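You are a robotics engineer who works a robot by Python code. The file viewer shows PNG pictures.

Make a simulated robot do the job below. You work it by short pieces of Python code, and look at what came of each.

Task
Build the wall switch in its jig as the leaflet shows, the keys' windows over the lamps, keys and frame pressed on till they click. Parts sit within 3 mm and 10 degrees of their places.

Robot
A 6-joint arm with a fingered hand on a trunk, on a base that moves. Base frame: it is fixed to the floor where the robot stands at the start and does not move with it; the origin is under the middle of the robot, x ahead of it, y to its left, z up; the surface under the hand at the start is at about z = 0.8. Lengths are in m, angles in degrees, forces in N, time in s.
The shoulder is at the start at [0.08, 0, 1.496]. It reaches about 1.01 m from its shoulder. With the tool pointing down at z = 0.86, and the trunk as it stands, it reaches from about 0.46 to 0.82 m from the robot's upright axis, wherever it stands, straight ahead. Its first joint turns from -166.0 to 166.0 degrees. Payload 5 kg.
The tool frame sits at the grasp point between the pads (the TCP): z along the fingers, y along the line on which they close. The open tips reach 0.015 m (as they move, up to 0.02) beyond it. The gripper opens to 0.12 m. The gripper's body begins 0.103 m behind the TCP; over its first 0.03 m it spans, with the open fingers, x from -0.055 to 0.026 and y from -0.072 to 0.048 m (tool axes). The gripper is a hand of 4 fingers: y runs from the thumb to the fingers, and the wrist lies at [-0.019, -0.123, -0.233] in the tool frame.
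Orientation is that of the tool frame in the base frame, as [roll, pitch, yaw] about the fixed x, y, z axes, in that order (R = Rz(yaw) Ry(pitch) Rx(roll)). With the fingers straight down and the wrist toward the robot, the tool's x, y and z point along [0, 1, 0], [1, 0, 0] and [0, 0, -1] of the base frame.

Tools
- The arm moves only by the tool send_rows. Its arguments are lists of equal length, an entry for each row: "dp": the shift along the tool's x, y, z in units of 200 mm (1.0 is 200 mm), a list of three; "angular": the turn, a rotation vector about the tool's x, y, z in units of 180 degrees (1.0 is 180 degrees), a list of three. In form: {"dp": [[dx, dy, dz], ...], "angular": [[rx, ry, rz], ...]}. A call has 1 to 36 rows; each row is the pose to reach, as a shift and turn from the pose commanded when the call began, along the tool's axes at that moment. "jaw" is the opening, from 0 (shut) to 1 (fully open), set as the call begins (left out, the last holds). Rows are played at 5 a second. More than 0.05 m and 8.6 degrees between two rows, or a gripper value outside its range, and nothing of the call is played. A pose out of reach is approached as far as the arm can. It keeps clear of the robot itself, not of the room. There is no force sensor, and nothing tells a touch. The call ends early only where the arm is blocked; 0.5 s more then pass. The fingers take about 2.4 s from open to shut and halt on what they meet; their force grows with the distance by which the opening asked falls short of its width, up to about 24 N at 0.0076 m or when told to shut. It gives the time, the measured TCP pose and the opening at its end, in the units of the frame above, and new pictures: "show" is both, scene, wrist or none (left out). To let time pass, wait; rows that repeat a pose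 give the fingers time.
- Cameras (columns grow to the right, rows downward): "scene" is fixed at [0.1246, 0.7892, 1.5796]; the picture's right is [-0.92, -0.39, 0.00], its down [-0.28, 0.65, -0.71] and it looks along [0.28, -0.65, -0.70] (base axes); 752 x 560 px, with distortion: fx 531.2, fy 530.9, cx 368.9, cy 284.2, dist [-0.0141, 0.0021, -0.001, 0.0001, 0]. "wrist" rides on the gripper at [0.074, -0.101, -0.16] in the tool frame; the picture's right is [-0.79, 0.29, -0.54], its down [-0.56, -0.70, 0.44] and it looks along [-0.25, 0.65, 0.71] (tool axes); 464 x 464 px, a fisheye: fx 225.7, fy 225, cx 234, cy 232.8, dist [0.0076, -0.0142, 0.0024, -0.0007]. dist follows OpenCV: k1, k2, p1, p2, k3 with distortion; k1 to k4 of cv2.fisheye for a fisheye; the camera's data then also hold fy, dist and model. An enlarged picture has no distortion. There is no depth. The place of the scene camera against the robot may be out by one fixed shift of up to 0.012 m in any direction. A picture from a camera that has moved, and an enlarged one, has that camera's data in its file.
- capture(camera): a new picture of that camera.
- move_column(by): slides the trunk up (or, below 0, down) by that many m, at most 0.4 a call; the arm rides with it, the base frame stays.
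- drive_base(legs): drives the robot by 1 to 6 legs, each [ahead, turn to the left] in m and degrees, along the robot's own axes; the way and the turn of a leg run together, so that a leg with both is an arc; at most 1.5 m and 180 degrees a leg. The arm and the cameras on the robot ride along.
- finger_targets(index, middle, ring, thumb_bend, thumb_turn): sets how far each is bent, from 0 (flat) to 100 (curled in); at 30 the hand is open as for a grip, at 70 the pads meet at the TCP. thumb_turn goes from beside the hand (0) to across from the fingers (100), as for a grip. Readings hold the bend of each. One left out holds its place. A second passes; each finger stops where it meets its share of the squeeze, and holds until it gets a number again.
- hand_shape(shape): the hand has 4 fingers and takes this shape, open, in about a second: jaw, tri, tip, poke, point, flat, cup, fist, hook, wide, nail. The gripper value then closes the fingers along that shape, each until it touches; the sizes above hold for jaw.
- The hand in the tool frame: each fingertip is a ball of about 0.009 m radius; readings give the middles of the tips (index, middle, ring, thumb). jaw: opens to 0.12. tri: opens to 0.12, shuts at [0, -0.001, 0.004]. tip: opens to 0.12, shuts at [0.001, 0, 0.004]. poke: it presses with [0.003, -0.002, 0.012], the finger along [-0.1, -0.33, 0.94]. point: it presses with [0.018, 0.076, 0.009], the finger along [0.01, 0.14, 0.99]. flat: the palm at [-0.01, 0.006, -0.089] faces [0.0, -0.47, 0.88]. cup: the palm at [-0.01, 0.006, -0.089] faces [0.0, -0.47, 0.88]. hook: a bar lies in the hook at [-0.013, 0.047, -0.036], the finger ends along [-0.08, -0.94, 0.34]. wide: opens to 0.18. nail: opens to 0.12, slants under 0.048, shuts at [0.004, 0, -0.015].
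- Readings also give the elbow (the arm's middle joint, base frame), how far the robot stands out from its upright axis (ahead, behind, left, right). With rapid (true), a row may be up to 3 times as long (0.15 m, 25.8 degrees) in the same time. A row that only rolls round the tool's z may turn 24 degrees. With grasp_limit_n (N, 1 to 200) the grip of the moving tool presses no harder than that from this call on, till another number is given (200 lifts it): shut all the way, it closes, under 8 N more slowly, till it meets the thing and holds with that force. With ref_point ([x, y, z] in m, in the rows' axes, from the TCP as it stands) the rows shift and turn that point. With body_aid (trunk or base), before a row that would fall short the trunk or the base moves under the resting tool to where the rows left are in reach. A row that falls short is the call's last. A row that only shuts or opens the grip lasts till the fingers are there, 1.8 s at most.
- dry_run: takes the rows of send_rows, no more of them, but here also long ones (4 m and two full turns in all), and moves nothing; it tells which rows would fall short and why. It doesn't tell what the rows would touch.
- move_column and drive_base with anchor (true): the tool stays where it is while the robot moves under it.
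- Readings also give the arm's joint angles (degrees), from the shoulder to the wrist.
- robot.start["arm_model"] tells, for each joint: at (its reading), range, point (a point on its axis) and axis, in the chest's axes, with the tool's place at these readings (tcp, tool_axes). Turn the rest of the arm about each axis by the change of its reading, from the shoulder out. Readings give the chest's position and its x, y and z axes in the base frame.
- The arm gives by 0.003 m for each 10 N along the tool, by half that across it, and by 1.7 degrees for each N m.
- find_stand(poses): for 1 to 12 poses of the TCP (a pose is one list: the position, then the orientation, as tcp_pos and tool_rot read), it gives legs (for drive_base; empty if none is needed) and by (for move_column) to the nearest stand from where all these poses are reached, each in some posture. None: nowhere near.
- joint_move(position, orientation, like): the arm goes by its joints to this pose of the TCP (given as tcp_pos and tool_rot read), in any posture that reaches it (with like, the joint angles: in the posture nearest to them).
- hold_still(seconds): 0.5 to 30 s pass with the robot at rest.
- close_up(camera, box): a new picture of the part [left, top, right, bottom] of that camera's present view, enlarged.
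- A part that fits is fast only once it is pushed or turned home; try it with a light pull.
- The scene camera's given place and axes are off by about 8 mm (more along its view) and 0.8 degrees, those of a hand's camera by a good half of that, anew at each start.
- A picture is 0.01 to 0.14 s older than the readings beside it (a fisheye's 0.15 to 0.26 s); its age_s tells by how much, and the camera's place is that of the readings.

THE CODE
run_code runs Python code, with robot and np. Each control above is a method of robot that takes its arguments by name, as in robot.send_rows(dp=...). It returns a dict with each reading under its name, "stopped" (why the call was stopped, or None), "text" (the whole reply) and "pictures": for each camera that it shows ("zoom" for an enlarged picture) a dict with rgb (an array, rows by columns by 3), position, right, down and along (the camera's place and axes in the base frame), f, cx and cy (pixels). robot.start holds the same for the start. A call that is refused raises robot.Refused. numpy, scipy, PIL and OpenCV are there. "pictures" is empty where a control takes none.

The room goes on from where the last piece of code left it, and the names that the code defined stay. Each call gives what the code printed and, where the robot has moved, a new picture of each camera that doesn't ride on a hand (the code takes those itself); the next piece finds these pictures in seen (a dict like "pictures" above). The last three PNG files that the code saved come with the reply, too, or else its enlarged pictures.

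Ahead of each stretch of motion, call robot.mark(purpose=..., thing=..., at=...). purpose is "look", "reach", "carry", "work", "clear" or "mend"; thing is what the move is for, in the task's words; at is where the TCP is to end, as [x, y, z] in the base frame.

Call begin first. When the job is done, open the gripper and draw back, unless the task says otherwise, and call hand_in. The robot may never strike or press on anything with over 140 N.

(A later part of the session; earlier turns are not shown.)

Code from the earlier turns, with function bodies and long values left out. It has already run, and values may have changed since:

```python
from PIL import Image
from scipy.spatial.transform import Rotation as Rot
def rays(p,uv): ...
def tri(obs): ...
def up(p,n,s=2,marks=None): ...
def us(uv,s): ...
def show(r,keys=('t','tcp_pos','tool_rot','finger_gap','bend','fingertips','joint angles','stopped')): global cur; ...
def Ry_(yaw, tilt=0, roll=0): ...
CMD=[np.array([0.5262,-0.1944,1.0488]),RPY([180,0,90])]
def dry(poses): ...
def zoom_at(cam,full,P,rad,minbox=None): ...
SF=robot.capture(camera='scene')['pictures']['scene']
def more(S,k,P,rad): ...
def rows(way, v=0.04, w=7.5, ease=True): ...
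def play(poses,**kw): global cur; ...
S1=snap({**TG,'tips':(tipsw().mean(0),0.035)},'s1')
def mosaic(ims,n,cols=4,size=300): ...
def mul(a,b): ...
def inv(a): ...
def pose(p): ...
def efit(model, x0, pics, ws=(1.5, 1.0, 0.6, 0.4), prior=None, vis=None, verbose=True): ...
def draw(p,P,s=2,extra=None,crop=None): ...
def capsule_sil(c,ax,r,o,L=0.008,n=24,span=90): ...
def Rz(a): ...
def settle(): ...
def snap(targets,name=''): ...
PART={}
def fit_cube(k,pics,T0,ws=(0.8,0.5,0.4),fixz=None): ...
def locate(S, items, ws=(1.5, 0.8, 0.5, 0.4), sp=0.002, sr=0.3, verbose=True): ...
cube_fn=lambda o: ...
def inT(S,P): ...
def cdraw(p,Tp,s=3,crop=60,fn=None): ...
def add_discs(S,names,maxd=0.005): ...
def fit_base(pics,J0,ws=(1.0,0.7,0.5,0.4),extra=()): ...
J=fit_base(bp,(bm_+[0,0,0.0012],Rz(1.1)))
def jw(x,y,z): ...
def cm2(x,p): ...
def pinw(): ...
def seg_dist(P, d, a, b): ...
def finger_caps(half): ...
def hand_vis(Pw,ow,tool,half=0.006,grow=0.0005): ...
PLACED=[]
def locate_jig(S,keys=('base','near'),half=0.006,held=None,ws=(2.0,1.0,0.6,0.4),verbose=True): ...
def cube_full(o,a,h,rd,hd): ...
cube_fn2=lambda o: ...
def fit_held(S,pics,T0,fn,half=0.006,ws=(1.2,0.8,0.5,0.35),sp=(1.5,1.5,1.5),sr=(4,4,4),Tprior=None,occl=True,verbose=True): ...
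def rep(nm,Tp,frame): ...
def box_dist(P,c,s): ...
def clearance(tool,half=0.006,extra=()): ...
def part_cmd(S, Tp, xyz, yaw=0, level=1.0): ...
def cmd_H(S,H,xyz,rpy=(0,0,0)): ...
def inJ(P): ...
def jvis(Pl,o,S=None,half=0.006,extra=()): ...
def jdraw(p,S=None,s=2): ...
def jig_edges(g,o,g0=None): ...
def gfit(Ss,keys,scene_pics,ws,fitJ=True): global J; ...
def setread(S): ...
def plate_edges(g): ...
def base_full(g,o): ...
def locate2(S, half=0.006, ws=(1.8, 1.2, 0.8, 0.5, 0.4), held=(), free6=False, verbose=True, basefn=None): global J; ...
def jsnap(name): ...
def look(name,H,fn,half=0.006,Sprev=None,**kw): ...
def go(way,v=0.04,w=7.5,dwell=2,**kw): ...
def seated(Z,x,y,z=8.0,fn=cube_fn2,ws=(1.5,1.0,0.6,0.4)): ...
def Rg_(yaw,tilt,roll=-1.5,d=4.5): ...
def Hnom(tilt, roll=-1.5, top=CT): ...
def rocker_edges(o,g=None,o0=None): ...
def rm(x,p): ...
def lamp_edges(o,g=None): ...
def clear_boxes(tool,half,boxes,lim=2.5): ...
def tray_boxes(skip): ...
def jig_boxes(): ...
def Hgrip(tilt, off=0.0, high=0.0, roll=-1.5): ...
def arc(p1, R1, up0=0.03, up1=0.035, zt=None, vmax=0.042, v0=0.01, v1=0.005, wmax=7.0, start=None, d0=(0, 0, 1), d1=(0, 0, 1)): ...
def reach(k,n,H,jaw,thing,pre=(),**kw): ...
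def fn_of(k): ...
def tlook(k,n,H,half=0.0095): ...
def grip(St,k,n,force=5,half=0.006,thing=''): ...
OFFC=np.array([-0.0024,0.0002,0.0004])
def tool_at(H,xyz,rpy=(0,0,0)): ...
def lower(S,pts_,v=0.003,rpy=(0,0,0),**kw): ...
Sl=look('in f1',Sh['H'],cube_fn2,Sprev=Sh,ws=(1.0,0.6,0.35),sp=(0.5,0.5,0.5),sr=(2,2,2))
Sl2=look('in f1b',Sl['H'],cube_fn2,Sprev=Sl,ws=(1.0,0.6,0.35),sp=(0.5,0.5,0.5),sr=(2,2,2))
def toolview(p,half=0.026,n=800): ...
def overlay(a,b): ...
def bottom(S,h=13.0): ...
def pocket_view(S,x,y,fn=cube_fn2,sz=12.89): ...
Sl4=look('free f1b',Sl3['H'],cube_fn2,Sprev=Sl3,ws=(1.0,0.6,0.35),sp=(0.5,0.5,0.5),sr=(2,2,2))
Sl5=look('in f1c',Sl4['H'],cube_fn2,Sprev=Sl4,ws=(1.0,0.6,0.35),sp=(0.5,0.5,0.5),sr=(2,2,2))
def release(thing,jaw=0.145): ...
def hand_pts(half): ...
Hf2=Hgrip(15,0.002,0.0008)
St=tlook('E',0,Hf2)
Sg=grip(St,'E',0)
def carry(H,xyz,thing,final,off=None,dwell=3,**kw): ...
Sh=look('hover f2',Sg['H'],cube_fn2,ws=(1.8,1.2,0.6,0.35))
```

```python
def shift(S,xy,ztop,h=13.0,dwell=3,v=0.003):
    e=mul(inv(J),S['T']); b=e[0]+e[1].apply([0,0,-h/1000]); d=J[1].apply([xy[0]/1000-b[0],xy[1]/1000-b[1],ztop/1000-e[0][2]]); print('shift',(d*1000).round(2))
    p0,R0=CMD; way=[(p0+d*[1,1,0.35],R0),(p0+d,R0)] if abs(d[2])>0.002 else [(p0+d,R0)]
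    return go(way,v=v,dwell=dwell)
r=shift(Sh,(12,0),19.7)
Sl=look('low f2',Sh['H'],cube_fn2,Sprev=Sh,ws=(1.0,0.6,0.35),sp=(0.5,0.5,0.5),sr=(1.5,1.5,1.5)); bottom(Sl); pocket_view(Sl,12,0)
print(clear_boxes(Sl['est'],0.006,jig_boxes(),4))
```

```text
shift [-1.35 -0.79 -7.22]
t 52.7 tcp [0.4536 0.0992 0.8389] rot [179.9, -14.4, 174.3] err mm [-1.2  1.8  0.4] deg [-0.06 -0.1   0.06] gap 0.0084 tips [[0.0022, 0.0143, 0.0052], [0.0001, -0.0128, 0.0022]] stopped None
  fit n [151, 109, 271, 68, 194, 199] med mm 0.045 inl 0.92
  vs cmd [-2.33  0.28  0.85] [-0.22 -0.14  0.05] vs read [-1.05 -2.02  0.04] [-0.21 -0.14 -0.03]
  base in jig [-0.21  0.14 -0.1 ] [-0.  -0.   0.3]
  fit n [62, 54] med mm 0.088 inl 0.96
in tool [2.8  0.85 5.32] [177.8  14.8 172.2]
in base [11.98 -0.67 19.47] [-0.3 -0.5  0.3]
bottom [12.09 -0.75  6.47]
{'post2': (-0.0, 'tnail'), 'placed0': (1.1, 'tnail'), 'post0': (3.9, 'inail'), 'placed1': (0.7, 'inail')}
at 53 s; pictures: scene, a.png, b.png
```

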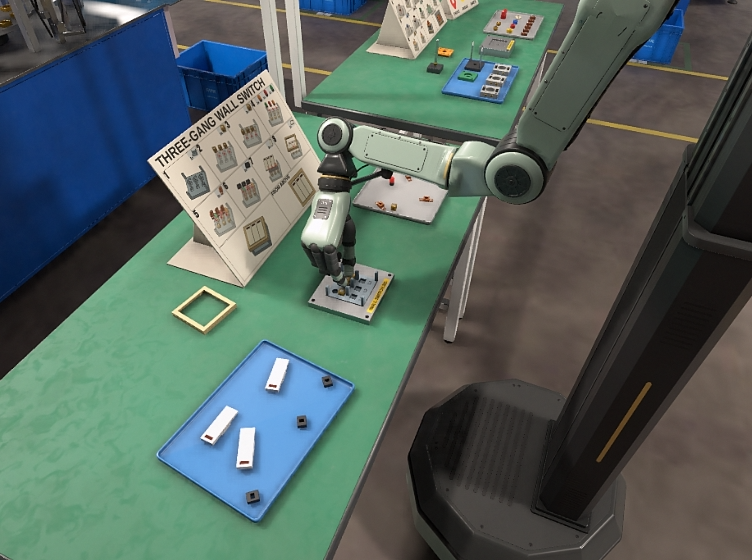

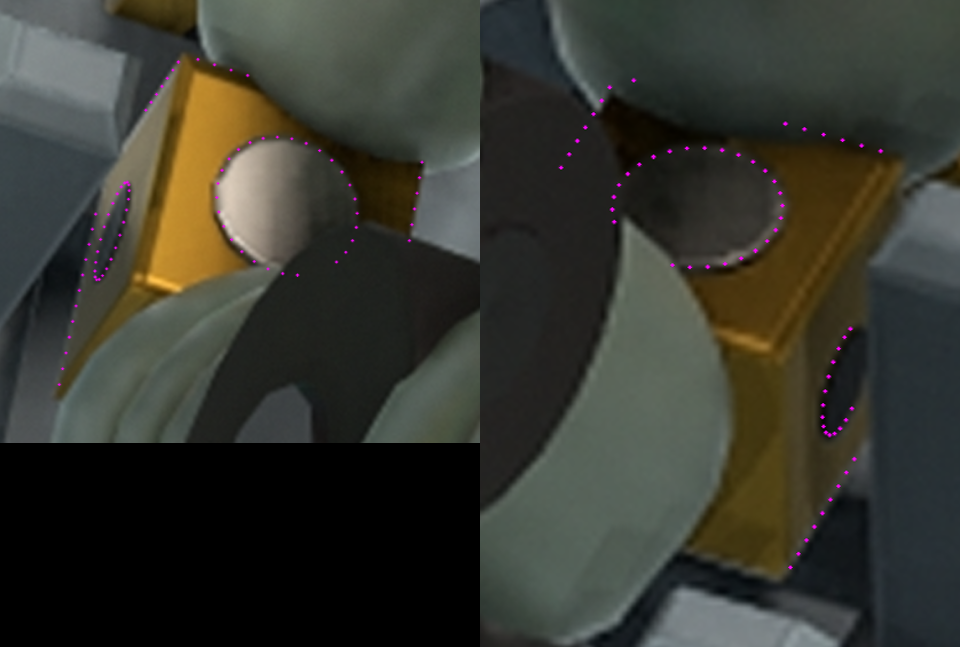

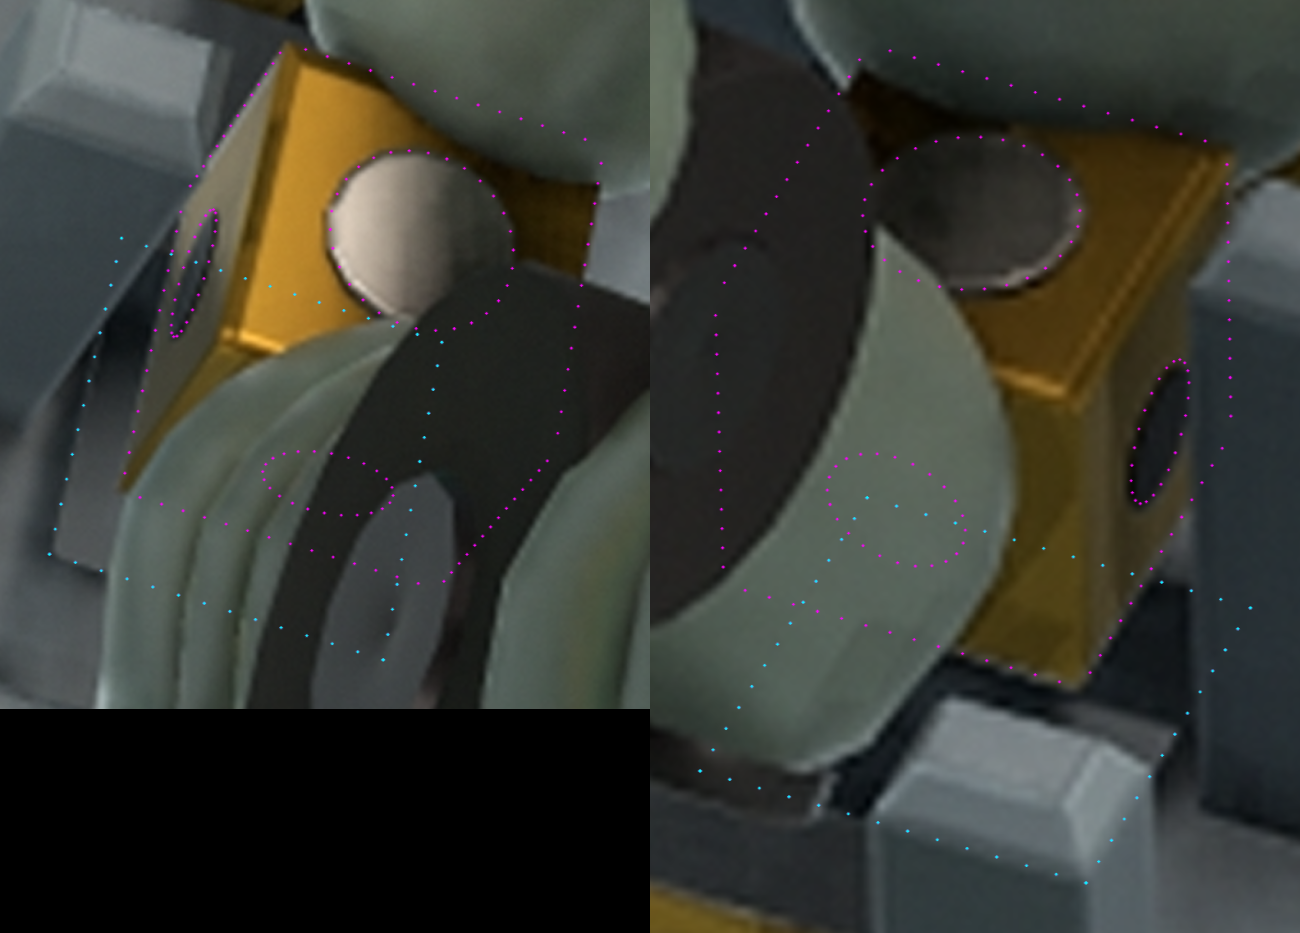

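```python
r=go([(CMD[0]+[0,0.00035,-0.0004],CMD[1])],dwell=3)
Sl2=look('low f2b',Sl['H'],cube_fn2,Sprev=Sl,ws=(1.0,0.6,0.35),sp=(0.5,0.5,0.5),sr=(1.5,1.5,1.5)); bottom(Sl2)
```

```text
t 53.6 tcp [0.4535 0.0992 0.8389] rot [179.9, -14.4, 174.3] err mm [-1.3  1.5  0.8] deg [-0.06 -0.1   0.06] gap 0.0084 tips [[0.0022, 0.0143, 0.0052], [0.0001, -0.0128, 0.0022]] stopped None
  fit n [148, 99, 267, 72, 199, 197] med mm 0.05 inl 0.92
  vs cmd [-2.41 -0.06  1.28] [-0.19 -0.16  0.05] vs read [-1.02 -2.03  0.08] [-0.19 -0.16 -0.03]
  base in jig [-0.2   0.13 -0.1 ] [-0.  -0.1  0.3]
  fit n [61, 53] med mm 0.084 inl 0.9
in tool [2.7  0.85 5.43] [178.   14.5 172.1]
in base [11.97 -0.67 19.37] [-0.1 -0.2  0.4]
bottom [12.02 -0.69  6.37]
at 54 s; pictures: scene, a.png
```

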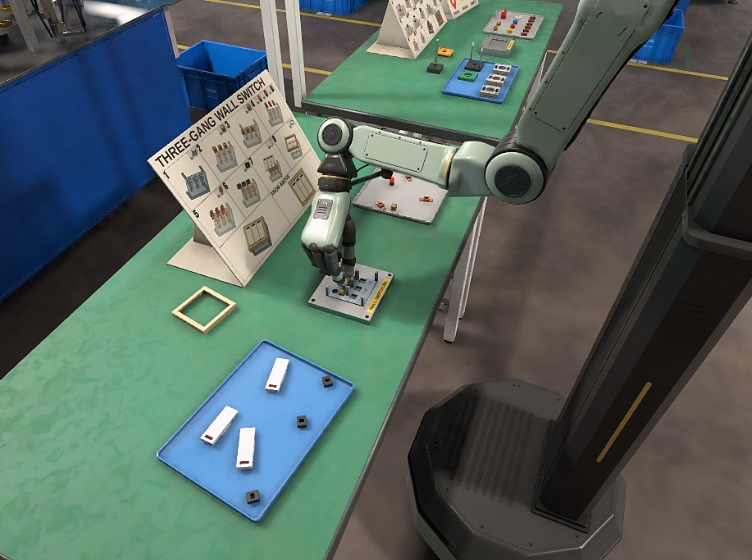

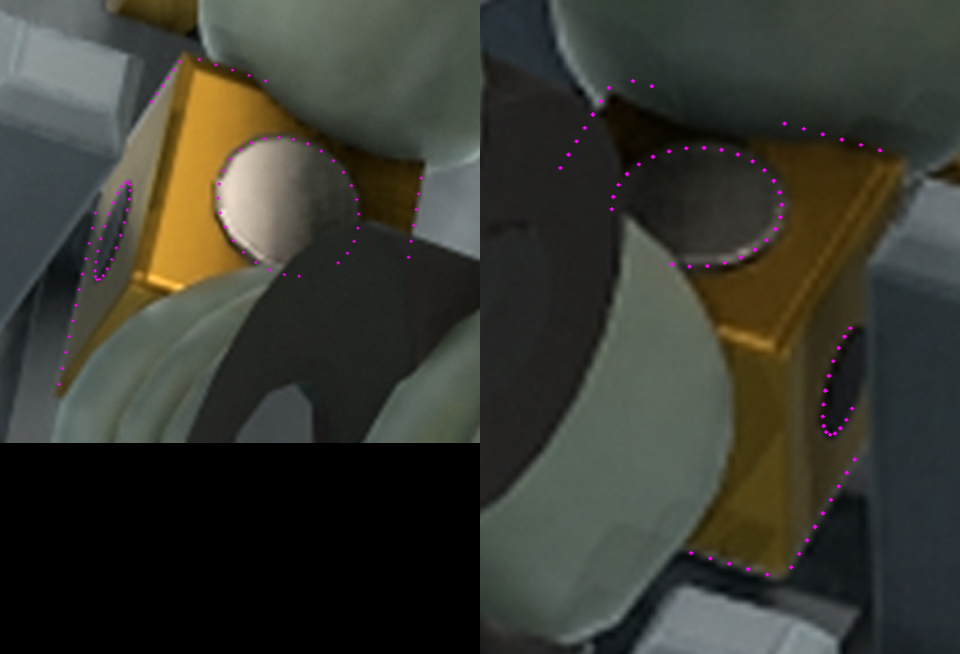

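```python
r=go([(CMD[0]+[0,0.0004,0],CMD[1])],dwell=3)
Sl3=look('low f2c',Sl['H'],cube_fn2,Sprev=Sl,ws=(1.0,0.6,0.35),sp=(0.5,0.5,0.5),sr=(1.5,1.5,1.5)); bottom(Sl3); print(Sl['q'],Sl2['q'],Sl3['q'])
```

```text
t 54.5 tcp [0.4536 0.0992 0.8389] rot [179.9, -14.4, 174.3] err mm [-1.2  1.1  0.8] deg [-0.06 -0.1   0.06] gap 0.0084 tips [[0.0022, 0.0143, 0.0052], [0.0001, -0.0128, 0.0022]] stopped None
  fit n [149, 102, 272, 70, 200, 195] med mm 0.047 inl 0.92
  vs cmd [-2.41 -0.45  1.3 ] [-0.21 -0.17  0.05] vs read [-1.12 -2.01  0.05] [-0.21 -0.17 -0.02]
  base in jig [-0.2   0.12 -0.12] [-0.  -0.1  0.3]
  fit n [65, 54] med mm 0.078 inl 0.91
in tool [2.71 0.91 5.44] [177.8  14.6 172. ]
in base [11.97 -0.59 19.39] [-0.3 -0.4  0.5]
bottom [12.05 -0.66  6.39]
[4.2, 8.7, 0.0, 81.2, 38.2, -100.4, -80.0] [4.2, 8.7, 0.0, 81.2, 38.2, -100.5, -80.0] [4.2, 8.7, 0.0, 81.2, 38.2, -100.5, -80.0]
at 55 s; pictures: scene, a.png
```

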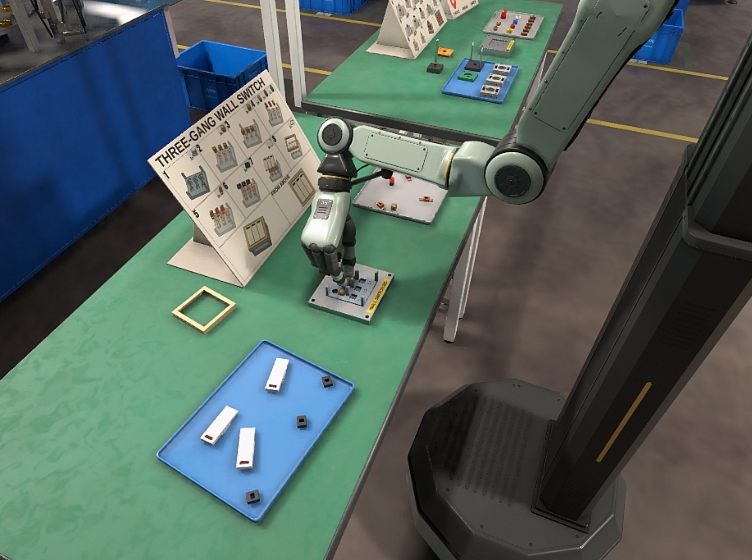

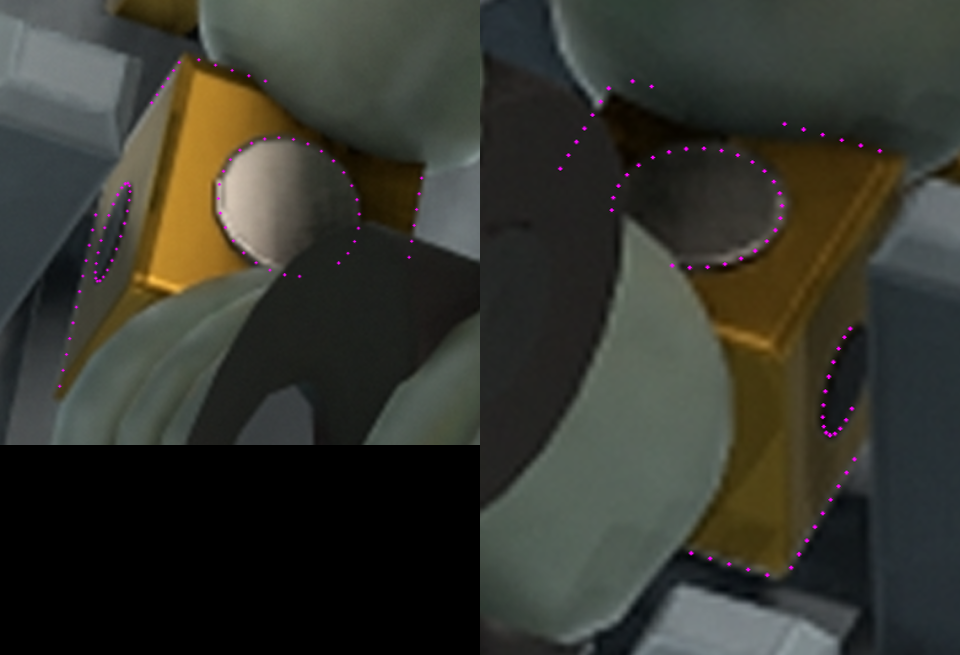

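```python
r=go([(CMD[0]+[0,0.0,-0.0004],CMD[1])],dwell=3)
Sl4=look('low f2d',Sl['H'],cube_fn2,Sprev=Sl,ws=(1.0,0.6,0.35),sp=(0.5,0.5,0.5),sr=(1.5,1.5,1.5)); bottom(Sl4); print(Sl4['q'])
```

```text
t 55.5 tcp [0.455  0.0981 0.838 ] rot [179.9, -14.4, 174.3] err mm [ 0.2 -0.   0.3] deg [-0.06 -0.1   0.06] gap 0.0095 tips [[0.0019, 0.0132, 0.0051], [0.0006, -0.0145, 0.0046]] stopped None
  fit n [146, 103, 268, 71, 200, 198] med mm 0.055 inl 0.92
  vs cmd [-1.95 -0.29  0.55] [-0.17 -0.16  0.05] vs read [-1.69 -0.95  0.5 ] [-0.11 -0.11  0.03]
  base in jig [-0.24  0.01 -0.06] [-0.  -0.   0.2]
  fit n [60, 62] med mm 0.062 inl 0.9
in tool [3.22 0.03 5.52] [-177.6   14.2  174.8]
in base [11.84 -1.11 18.24] [ 3.7  0.1 -2.1]
bottom [11.85 -0.29  5.27]
[4.1, 8.7, 0.0, 81.0, 38.2, -100.3, -80.1]
at 55 s; pictures: scene, a.png
```

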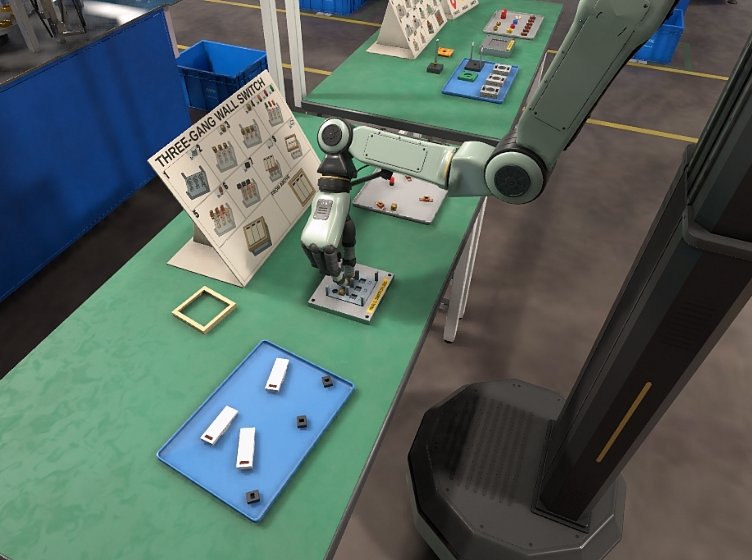

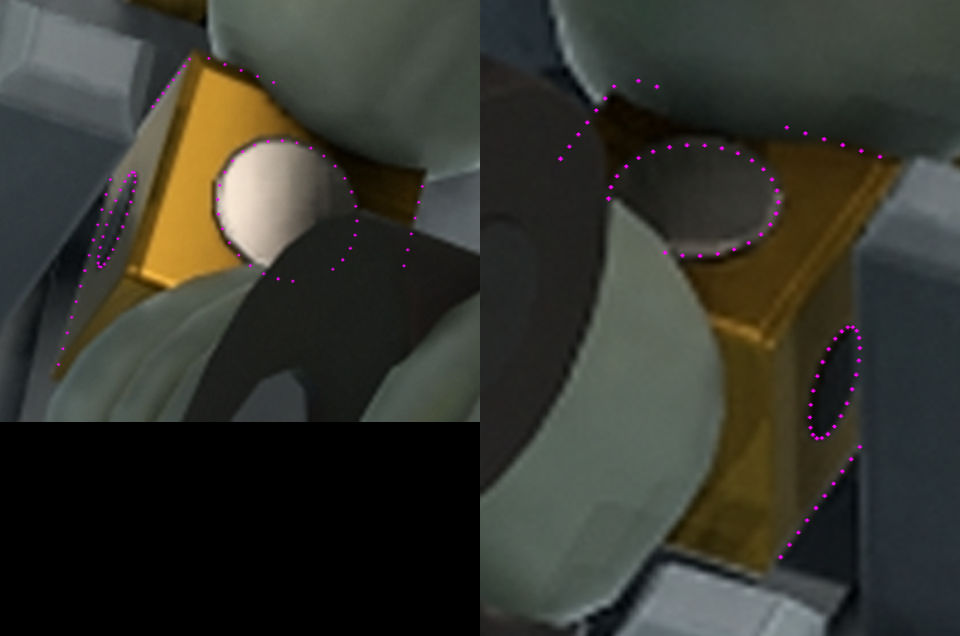

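```python
r=play([(CMD[0]+[0,0.0003,0.0013],CMD[1])]*4)
Sl5=look('low f2e',Sl3['H'],cube_fn2,Sprev=Sl,ws=(1.2,0.6,0.35),sp=(0.7,0.7,0.7),sr=(2.5,2.5,2.5)); bottom(Sl5); print(Sl5['q'])
```

```text
t 56.3 tcp [0.4544 0.0984 0.8391] rot [179.9, -14.4, 174.3] err mm [-0.4 -0.   0.1] deg [-0.06 -0.1   0.06] gap 0.0096 tips [[0.0019, 0.0132, 0.0051], [0.0014, -0.0138, 0.004]] stopped None
  fit n [143, 99, 278, 70, 198, 207] med mm 0.048 inl 0.91
  vs cmd [-2.12 -0.74  0.05] [-0.23 -0.16  0.04] vs read [-1.79 -1.7  -0.06] [-0.18 -0.12 -0.01]
  base in jig [-0.24  0.05 -0.11] [-0.  -0.   0.2]
  fit n [63, 53] med mm 0.066 inl 0.89
in tool [2.97 0.52 5.42] [-177.3   14.3  173.1]
in base [11.99 -0.85 19.13] [ 4.3 -0.1 -0.4]
bottom [12.02  0.13  6.16]
[4.2, 8.7, 0.0, 81.1, 38.2, -100.4, -80.0]
at 56 s; pictures: scene, a.png
```

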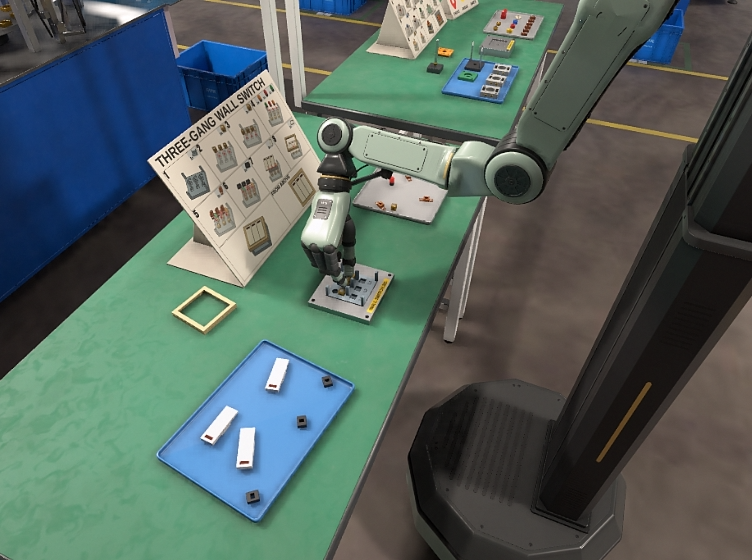

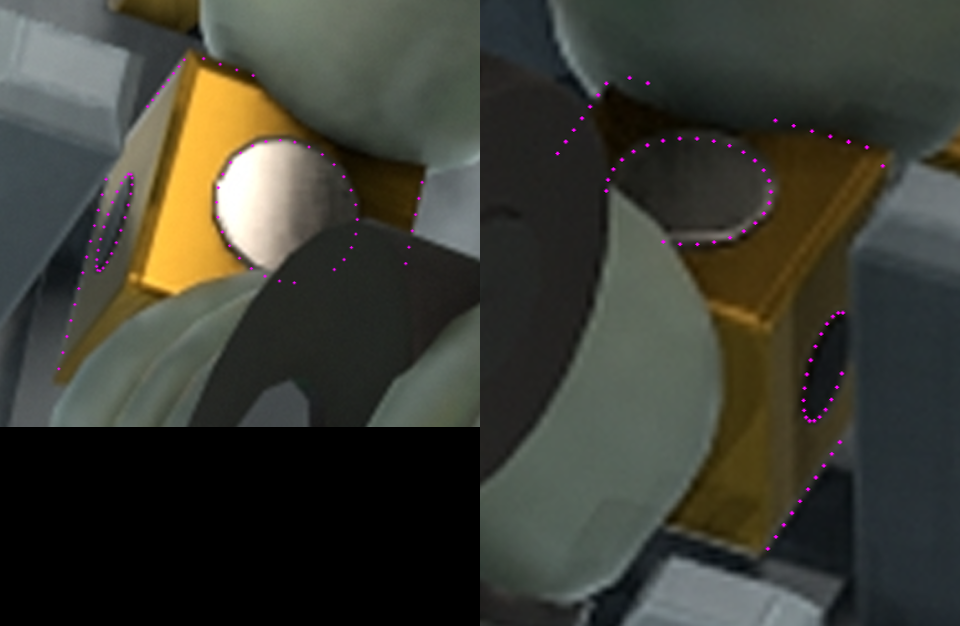

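```python
Z=release('third terminal',0.14); im=seated(Z,12,0,7.4)
```

```text
t 57.8 tcp [0.4545 0.0984 0.8392] rot [179.9, -14.4, 174.3] err mm [-0.3 -0.   0.2] deg [-0.06 -0.1   0.06] gap 0.0156 tips [[0.0019, 0.0174, 0.0049], [-0.0001, -0.0185, 0.0035]] stopped None
seated [13.11  0.04  7.5 ] [ 2.2 -2.8 10.4]
at 58 s; pictures: scene, a.png
```

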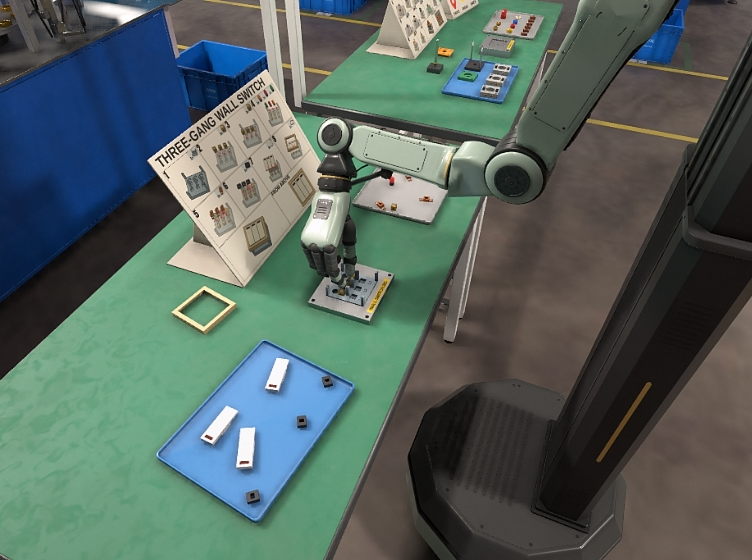

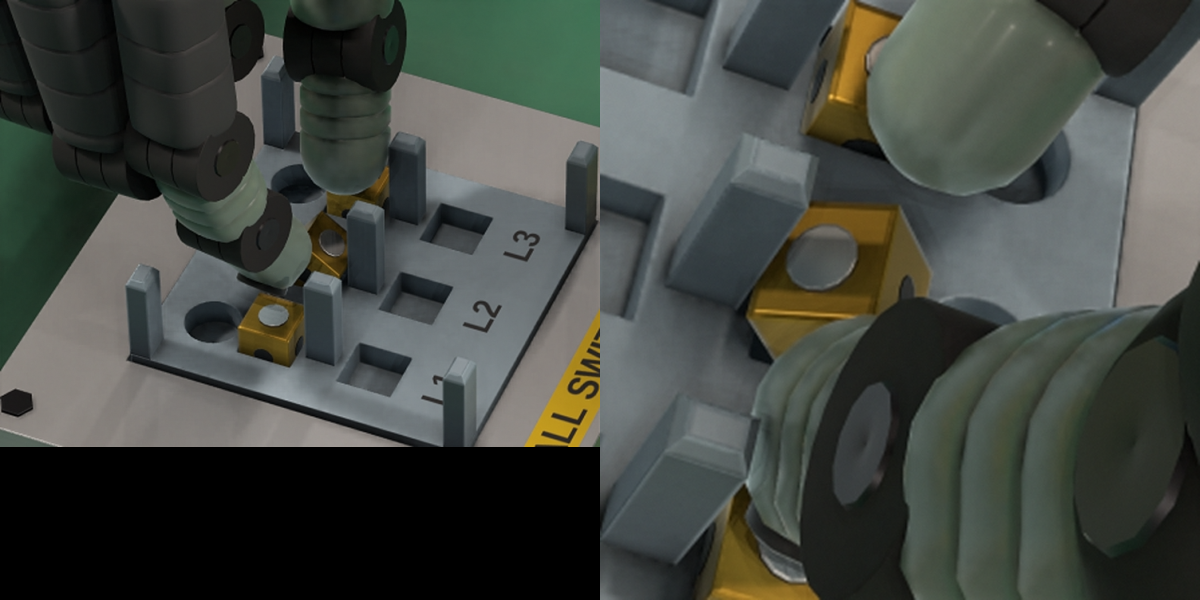

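```python
Sm=jsnap('tipped'); Sm['est']=Sl5['est']; locate2(Sm,half=0.008)
more(Sm,'cube',jw(12,0,6),0.016); Sm['scene']['cube']=zoom_at('scene',SF,jw(12,0,6),0.02,30)
up(Sm['z']['cube'],'a.png',2); up(Sm['scene']['cube'],'b.png',1.5)
```

```text
fit n [149, 96, 264, 71, 197, 203] med mm 0.043 inl 0.91
  vs cmd [-1.98 -0.69  0.12] [-0.22 -0.14  0.06] vs read [-1.76 -1.65 -0.09] [-0.17 -0.1   0.01]
  base in jig [-0.22  0.03 -0.11] [-0.  -0.   0.2]
at 58 s; pictures: a.png, b.png
```

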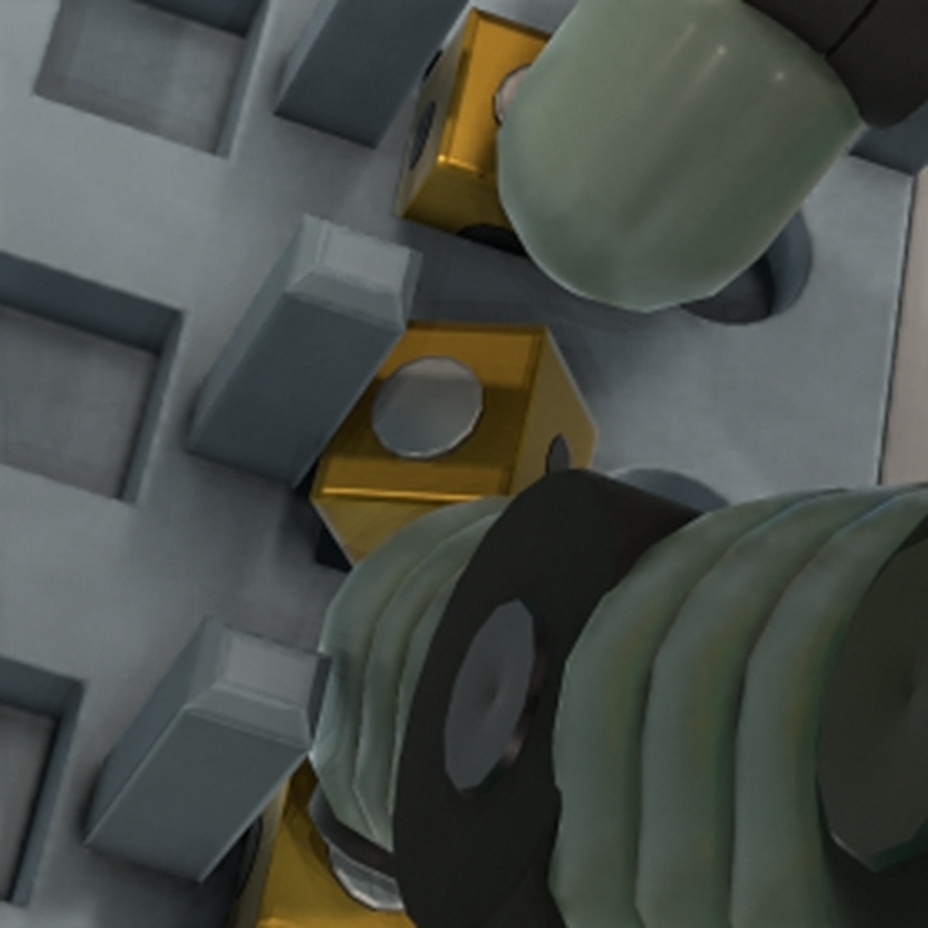

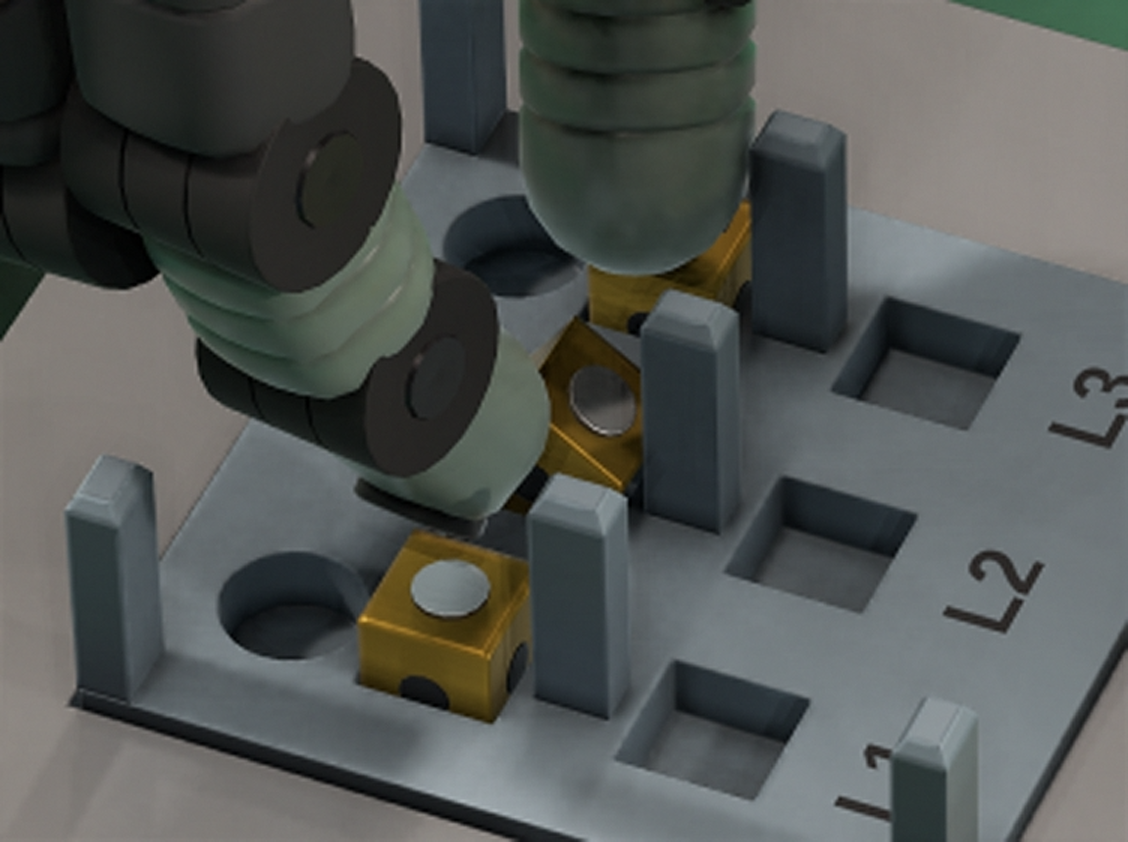

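```python
pw_,ps_=Sm['z']['cube'],Sm['scene']['cube']
for nm,a,b in [('disc',(428,407),(602,400)),('C-',(517,497),(578,318))]: X,e=tri([(pw_,us(a,2)),(ps_,us(b,1.5))]); print(nm,inJ(X),e)
X=tri([(pw_,us((428,407),2)),(ps_,us((602,400),1.5))])[0]
T0=(X+J[1].apply([0.0002,0,-0.0003]),J[1]*Rot.from_euler('y',-27,degrees=True))
Tt=fit_held(Sm,[pw_,ps_],T0,cube_fn2,0.0085,sr=(10,10,10),ws=(1.5,1.0,0.6,0.35)); rep('tipped',Tt,J); mosaic(fit_held.ims,'a.png',2,550)
e=mul(inv(J),Tt)
for nm,p in dict(C=(6,0,0),D=(-6,0,0),B=(6,0,-12.35),B2=(4.85,0,-13.5),A=(-6,0,-12.35),A2=(-4.85,0,-13.5)).items(): print(nm,(e[0]*1000+e[1].apply(p)).round(1))
```

```text
disc [ 8.2733  0.1446 10.0623] [0.0001, 0.0001]
C- [13.2518 -5.335  13.3773] [0.0005, 0.0005]
  fit n [67, 40] med mm 0.048 inl 0.95
tipped [8.45 0.16 9.76] [  2.3 -33.1  -3.9]
C [13.5 -0.2 13. ]
D [3.4 0.5 6.5]
B [20.2 -0.2  2.7]
B2 [19.9 -0.1  1.1]
A [10.2  0.5 -3.9]
A2 [11.8  0.5 -4.2]
at 58 s; pictures: a.png
```

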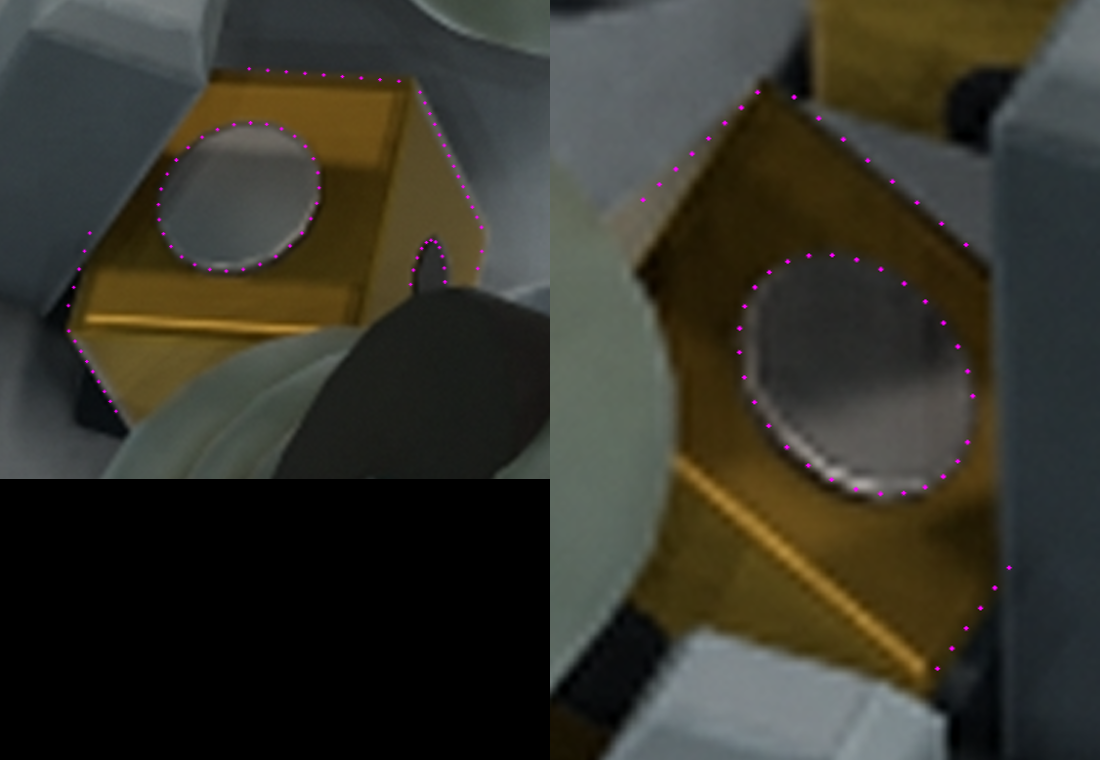

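```python
NP=np.array([0.004,0.0,-0.005])   # first guess of the nails' pinch point in the tool
def nail_tool(xyz,tilt,yaw=0,roll=0):
    R=J[1]*Rz(yaw)*Ry_(180,tilt,roll); return (jw(*xyz)-R.apply(NP),R)
tl=nail_tool((17,0,30),-15)
robot.mark(purpose='mend',thing='third terminal, tipped in its pocket',at=(nail_tool((17,0,9),-15)[0]-OFFC).round(4).tolist())
p0,R0=CMD
r=go([(p0+[0.001,0,0.012],R0),(p0+[0.002,0,0.03],Ry_(176,7,-1))],v=[0.006,0.012],dwell=0)
r=robot.hand_shape(shape='nail'); show(r)
P=rows([(tl[0]-OFFC+[0,0,0.022],tl[1])],v=0.01,w=2.3)+[]; P+=[(tl[0]-OFFC+[0,0,z],tl[1]) for z in(0.018,0.013,0.008,0.004,0,0,0,0)]
print(dry(P)); r=play(P,jaw=0.16)
Sn=jsnap('nail hover'); Sn['est']=(Sn['cmd'][0]+OFFC,Sn['read'][1])
more(Sn,'tips',Sn['est'][0]+Sn['est'][1].apply([0.004,0,-0.012]),0.03); Sn['scene']['hand']=zoom_at('scene',SF,jw(15,0,35),0.05)
up(Sn['z']['tips'],'a.png',2); up(Sn['scene']['hand'],'b.png',1.6); up(Sn['z']['base'],'c.png',1.6)
```

```text
t 59.3 tcp [0.4557 0.0986 0.8695] rot [179.0, -7.0, 175.6] err mm [-1.1  0.2  0.5] deg [-0.   0.  -0.4] gap 0.0169 tips [[0.0018, 0.0179, 0.0051], [-0.0001, -0.0185, 0.0035]] stopped None
{'t': 60.2, 'tcp_pos': [0.4558, 0.0986, 0.8695], 'tool_rot': [179.0, -7.1, 175.6], 'finger_gap': 0.1088, 'bend': [31.0, 93.0, 95.0, 34.0, 98.0], 'fingertips': [[-0.0001, 0.0664, 0.0036], [-0.012, -0.0034, -0.0557], [-0.0331, -0.0081, -0.0662], [-0.0003, -0.068, 0.0028]], 'joint angles': [4.2, 4.9, 0.0, 92.1, 38.8, -101.1, -81.2], 'stopped': None}
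every row is in reach
fingertips at the last pose, as now bent (base frame): [[0.46, 0.168, 0.839], [0.458, 0.096, 0.899], [0.476, 0.093, 0.914], [0.463, 0.031, 0.84]]
t 64.1 tcp [0.4611 0.0991 0.8422] rot [-179.9, 15.1, -178.8] err mm [ 0.  -0.4  1. ] deg [-0.09 -0.05 -0.19] gap 0.0208 tips [[0.0042, 0.0186, -0.015], [0.0026, -0.0193, -0.0172]] stopped None
at 64 s; pictures: scene, a.png, b.png, c.png
```

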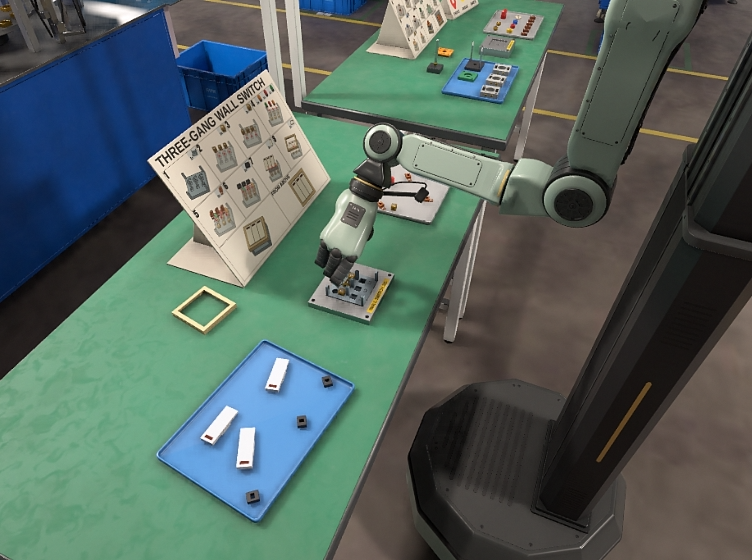

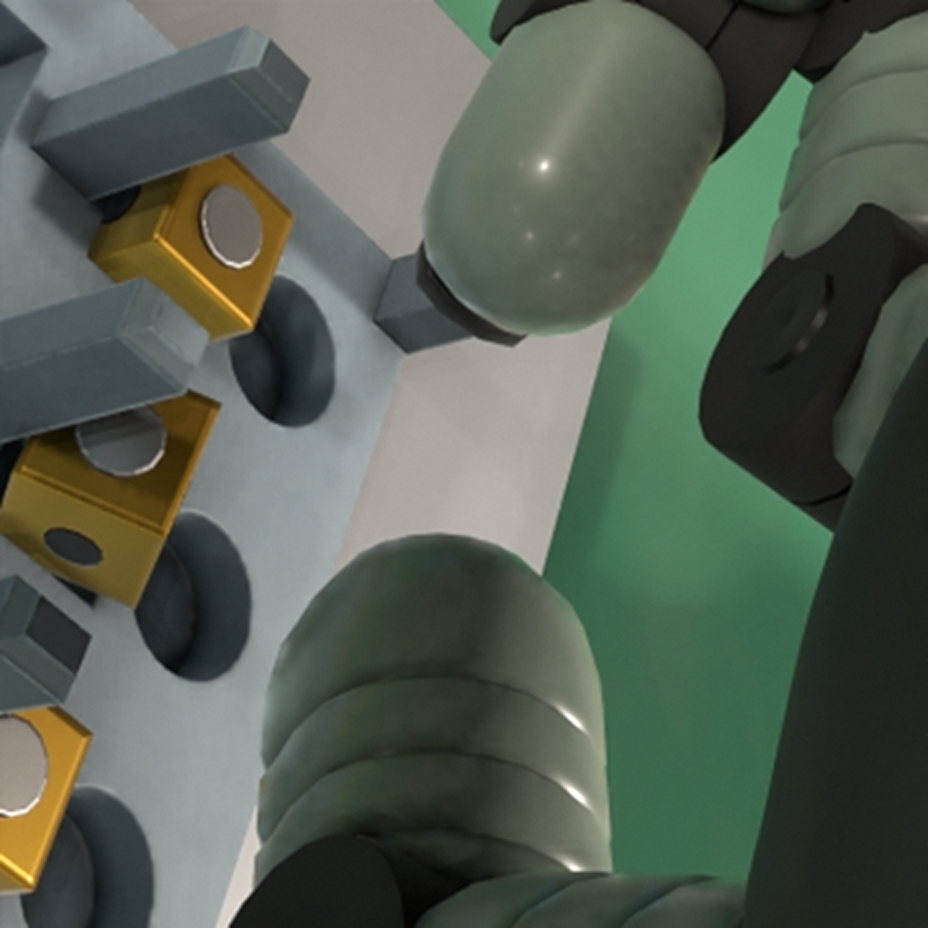

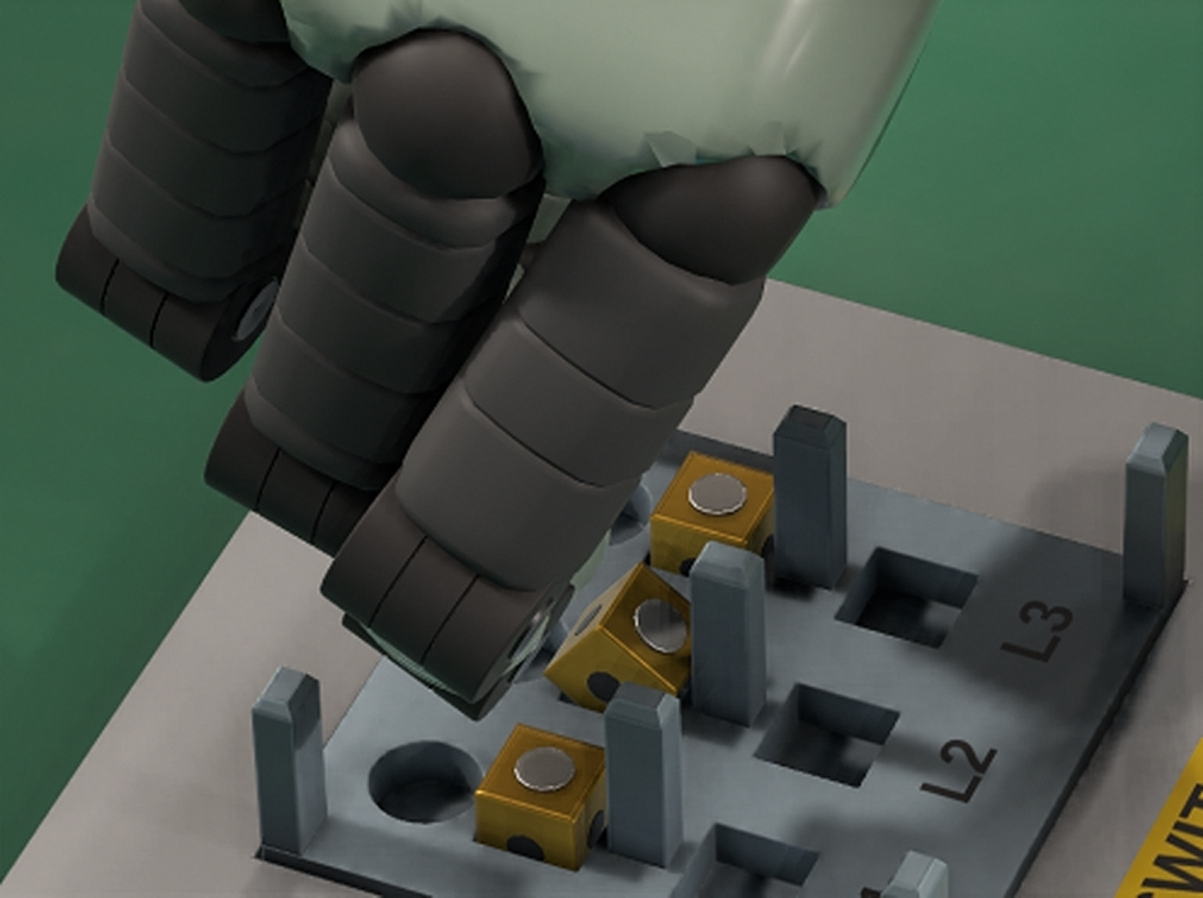

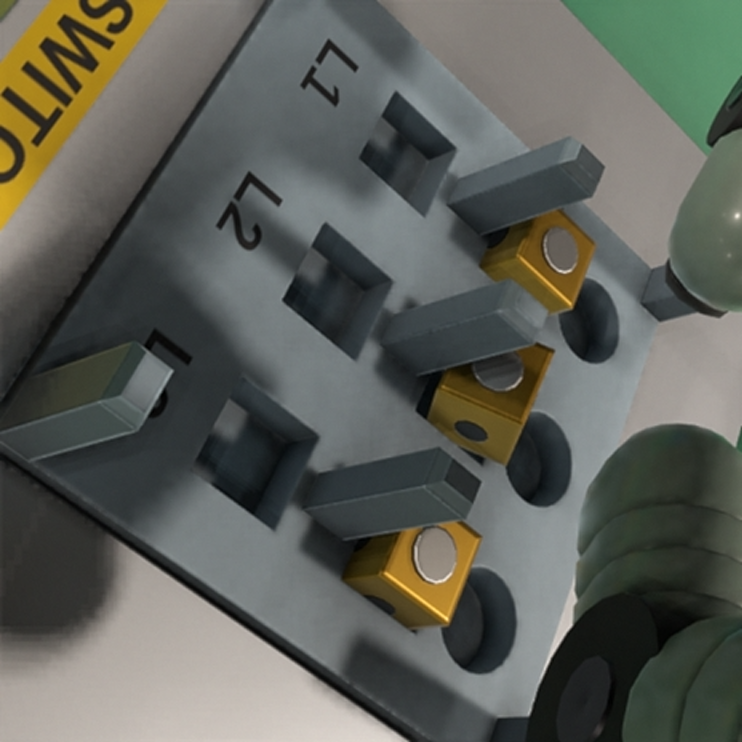

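```python
def finger_caps_nail(half):
    i=np.array([0.0042,half+0.0087,-0.0153]); t=np.array([0.003,-half-0.010,-0.0168])
    return [(i,i+[0,0.02,-0.005],0.0092),(i+[0,0.02,-0.005],i+[0,0.037,-0.025],0.0125),(i+[0,0.037,-0.025],i+[0.005,0.025,-0.07],0.014),(i+[-0.017,0.02,-0.022],i+[-0.04,0.02,-0.03],0.016),
            (t,t+[0,-0.025,-0.007],0.0102),(t+[-0.005,-0.025,-0.007],t+[0.005,-0.025,-0.007],0.0125),(t+[0,-0.025,-0.007],t+[0.003,-0.025,-0.07],0.014)]
finger_caps_tip=finger_caps; finger_caps=finger_caps_nail
locate2(Sn,half=0.0095,held=[(np.array([12,0,13])/1000,np.array([17,12,13])/1000)])
def onplane(p,uv,tool,x):
    o,d=rays(p,uv); it=inv(tool); o=it[0]+it[1].apply(o); d=it[1].apply(d); return (o+d*((x-o[0])/d[:,0])[:,None])*1000
p=Sn['z']['tips']; tn=Sn['est']
def fm(x,p): return capsule_sil(tn[0]+tn[1].apply(x[:3]),tn[1].apply([0,np.sign(x[1])*np.cos(x[3]),-np.sin(x[3])]),x[4],pose(p)[0],span=80)
a=efit(fm,[0.0042,0.0186,-0.0153,0.25,0.0087],[p],prior=lambda x:np.array([(x[4]-0.0087)/1e-4,(x[0]-0.004)/5e-4,(x[2]+0.0153)/7e-4])); print(a[:3]*1000,np.degrees(a[3]),a[4])
b=efit(fm,[0.003,-0.0193,-0.0168,0.25,0.010],[p],prior=lambda x:np.array([(x[4]-0.010)/1e-4,(x[0]-0.003)/5e-4,(x[2]+0.0168)/7e-4])); print(b[:3]*1000,np.degrees(b[3]),b[4])
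print('index nail front',onplane(p,us([(463,326),(470,312)],2),tn,a[0]))
ph=S1['scene']['hand']; t1=S1['est']
print('S1 index ball front/centre',onplane(ph,us([(456,468),(393,468)],1.5),t1,0.004),'nail',onplane(ph,us([(433,527),(428,541),(400,547),(368,540)],1.5),t1,0.007))
print('S1 thumb front/centre',onplane(ph,us([(652,432),(725,432)],1.5),t1,0.003),'nail',onplane(ph,us([(667,490),(672,510),(705,526),(745,515)],1.5),t1,0.006))
Image.fromarray(draw(p,np.r_[fm(a,p)[0],fm(b,p)[0]],1.5)).save('a.png')
```

```text
fit n [190, 113, 326, 97, 184, 174] med mm 0.057 inl 0.89
  vs cmd [-1.44 -0.56 -0.  ] [ 0.04 -0.15 -0.21] vs read [-1.16 -0.66 -0.62] [ 0.11 -0.19 -0.03]
  base in jig [-0.24  0.05 -0.1 ] [ 0.  -0.   0.3]
  fit n [28] med mm 0.058 inl 0.9
[  4.3237  18.6919 -15.0343] 29.631350043176585 0.008699405934480061
  fit n [31] med mm 0.056 inl 0.79
[  2.7736 -20.8159 -17.3453] 23.36917033116539 0.010214104638768942
index nail front [[ 4.3237 11.4769 -8.1966]
 [ 4.3237 12.5695 -8.5895]]
S1 index ball front/centre [[  4.      12.1125 -14.3471]
 [  4.      20.7003 -14.8259]] nail [[ 7.     15.5323 -7.3889]
 [ 7.     16.1931 -5.3221]
 [ 7.     20.0149 -4.6368]
 [ 7.     24.3962 -5.9397]]
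S1 thumb front/centre [[  3.     -14.709  -17.6667]
 [  3.     -24.7163 -17.1146]] nail [[  6.     -16.5534 -10.5678]
 [  6.     -17.3311  -7.5223]
 [  6.     -21.9532  -4.851 ]
 [  6.     -27.4131  -6.2002]]
at 64 s; pictures: a.png
```

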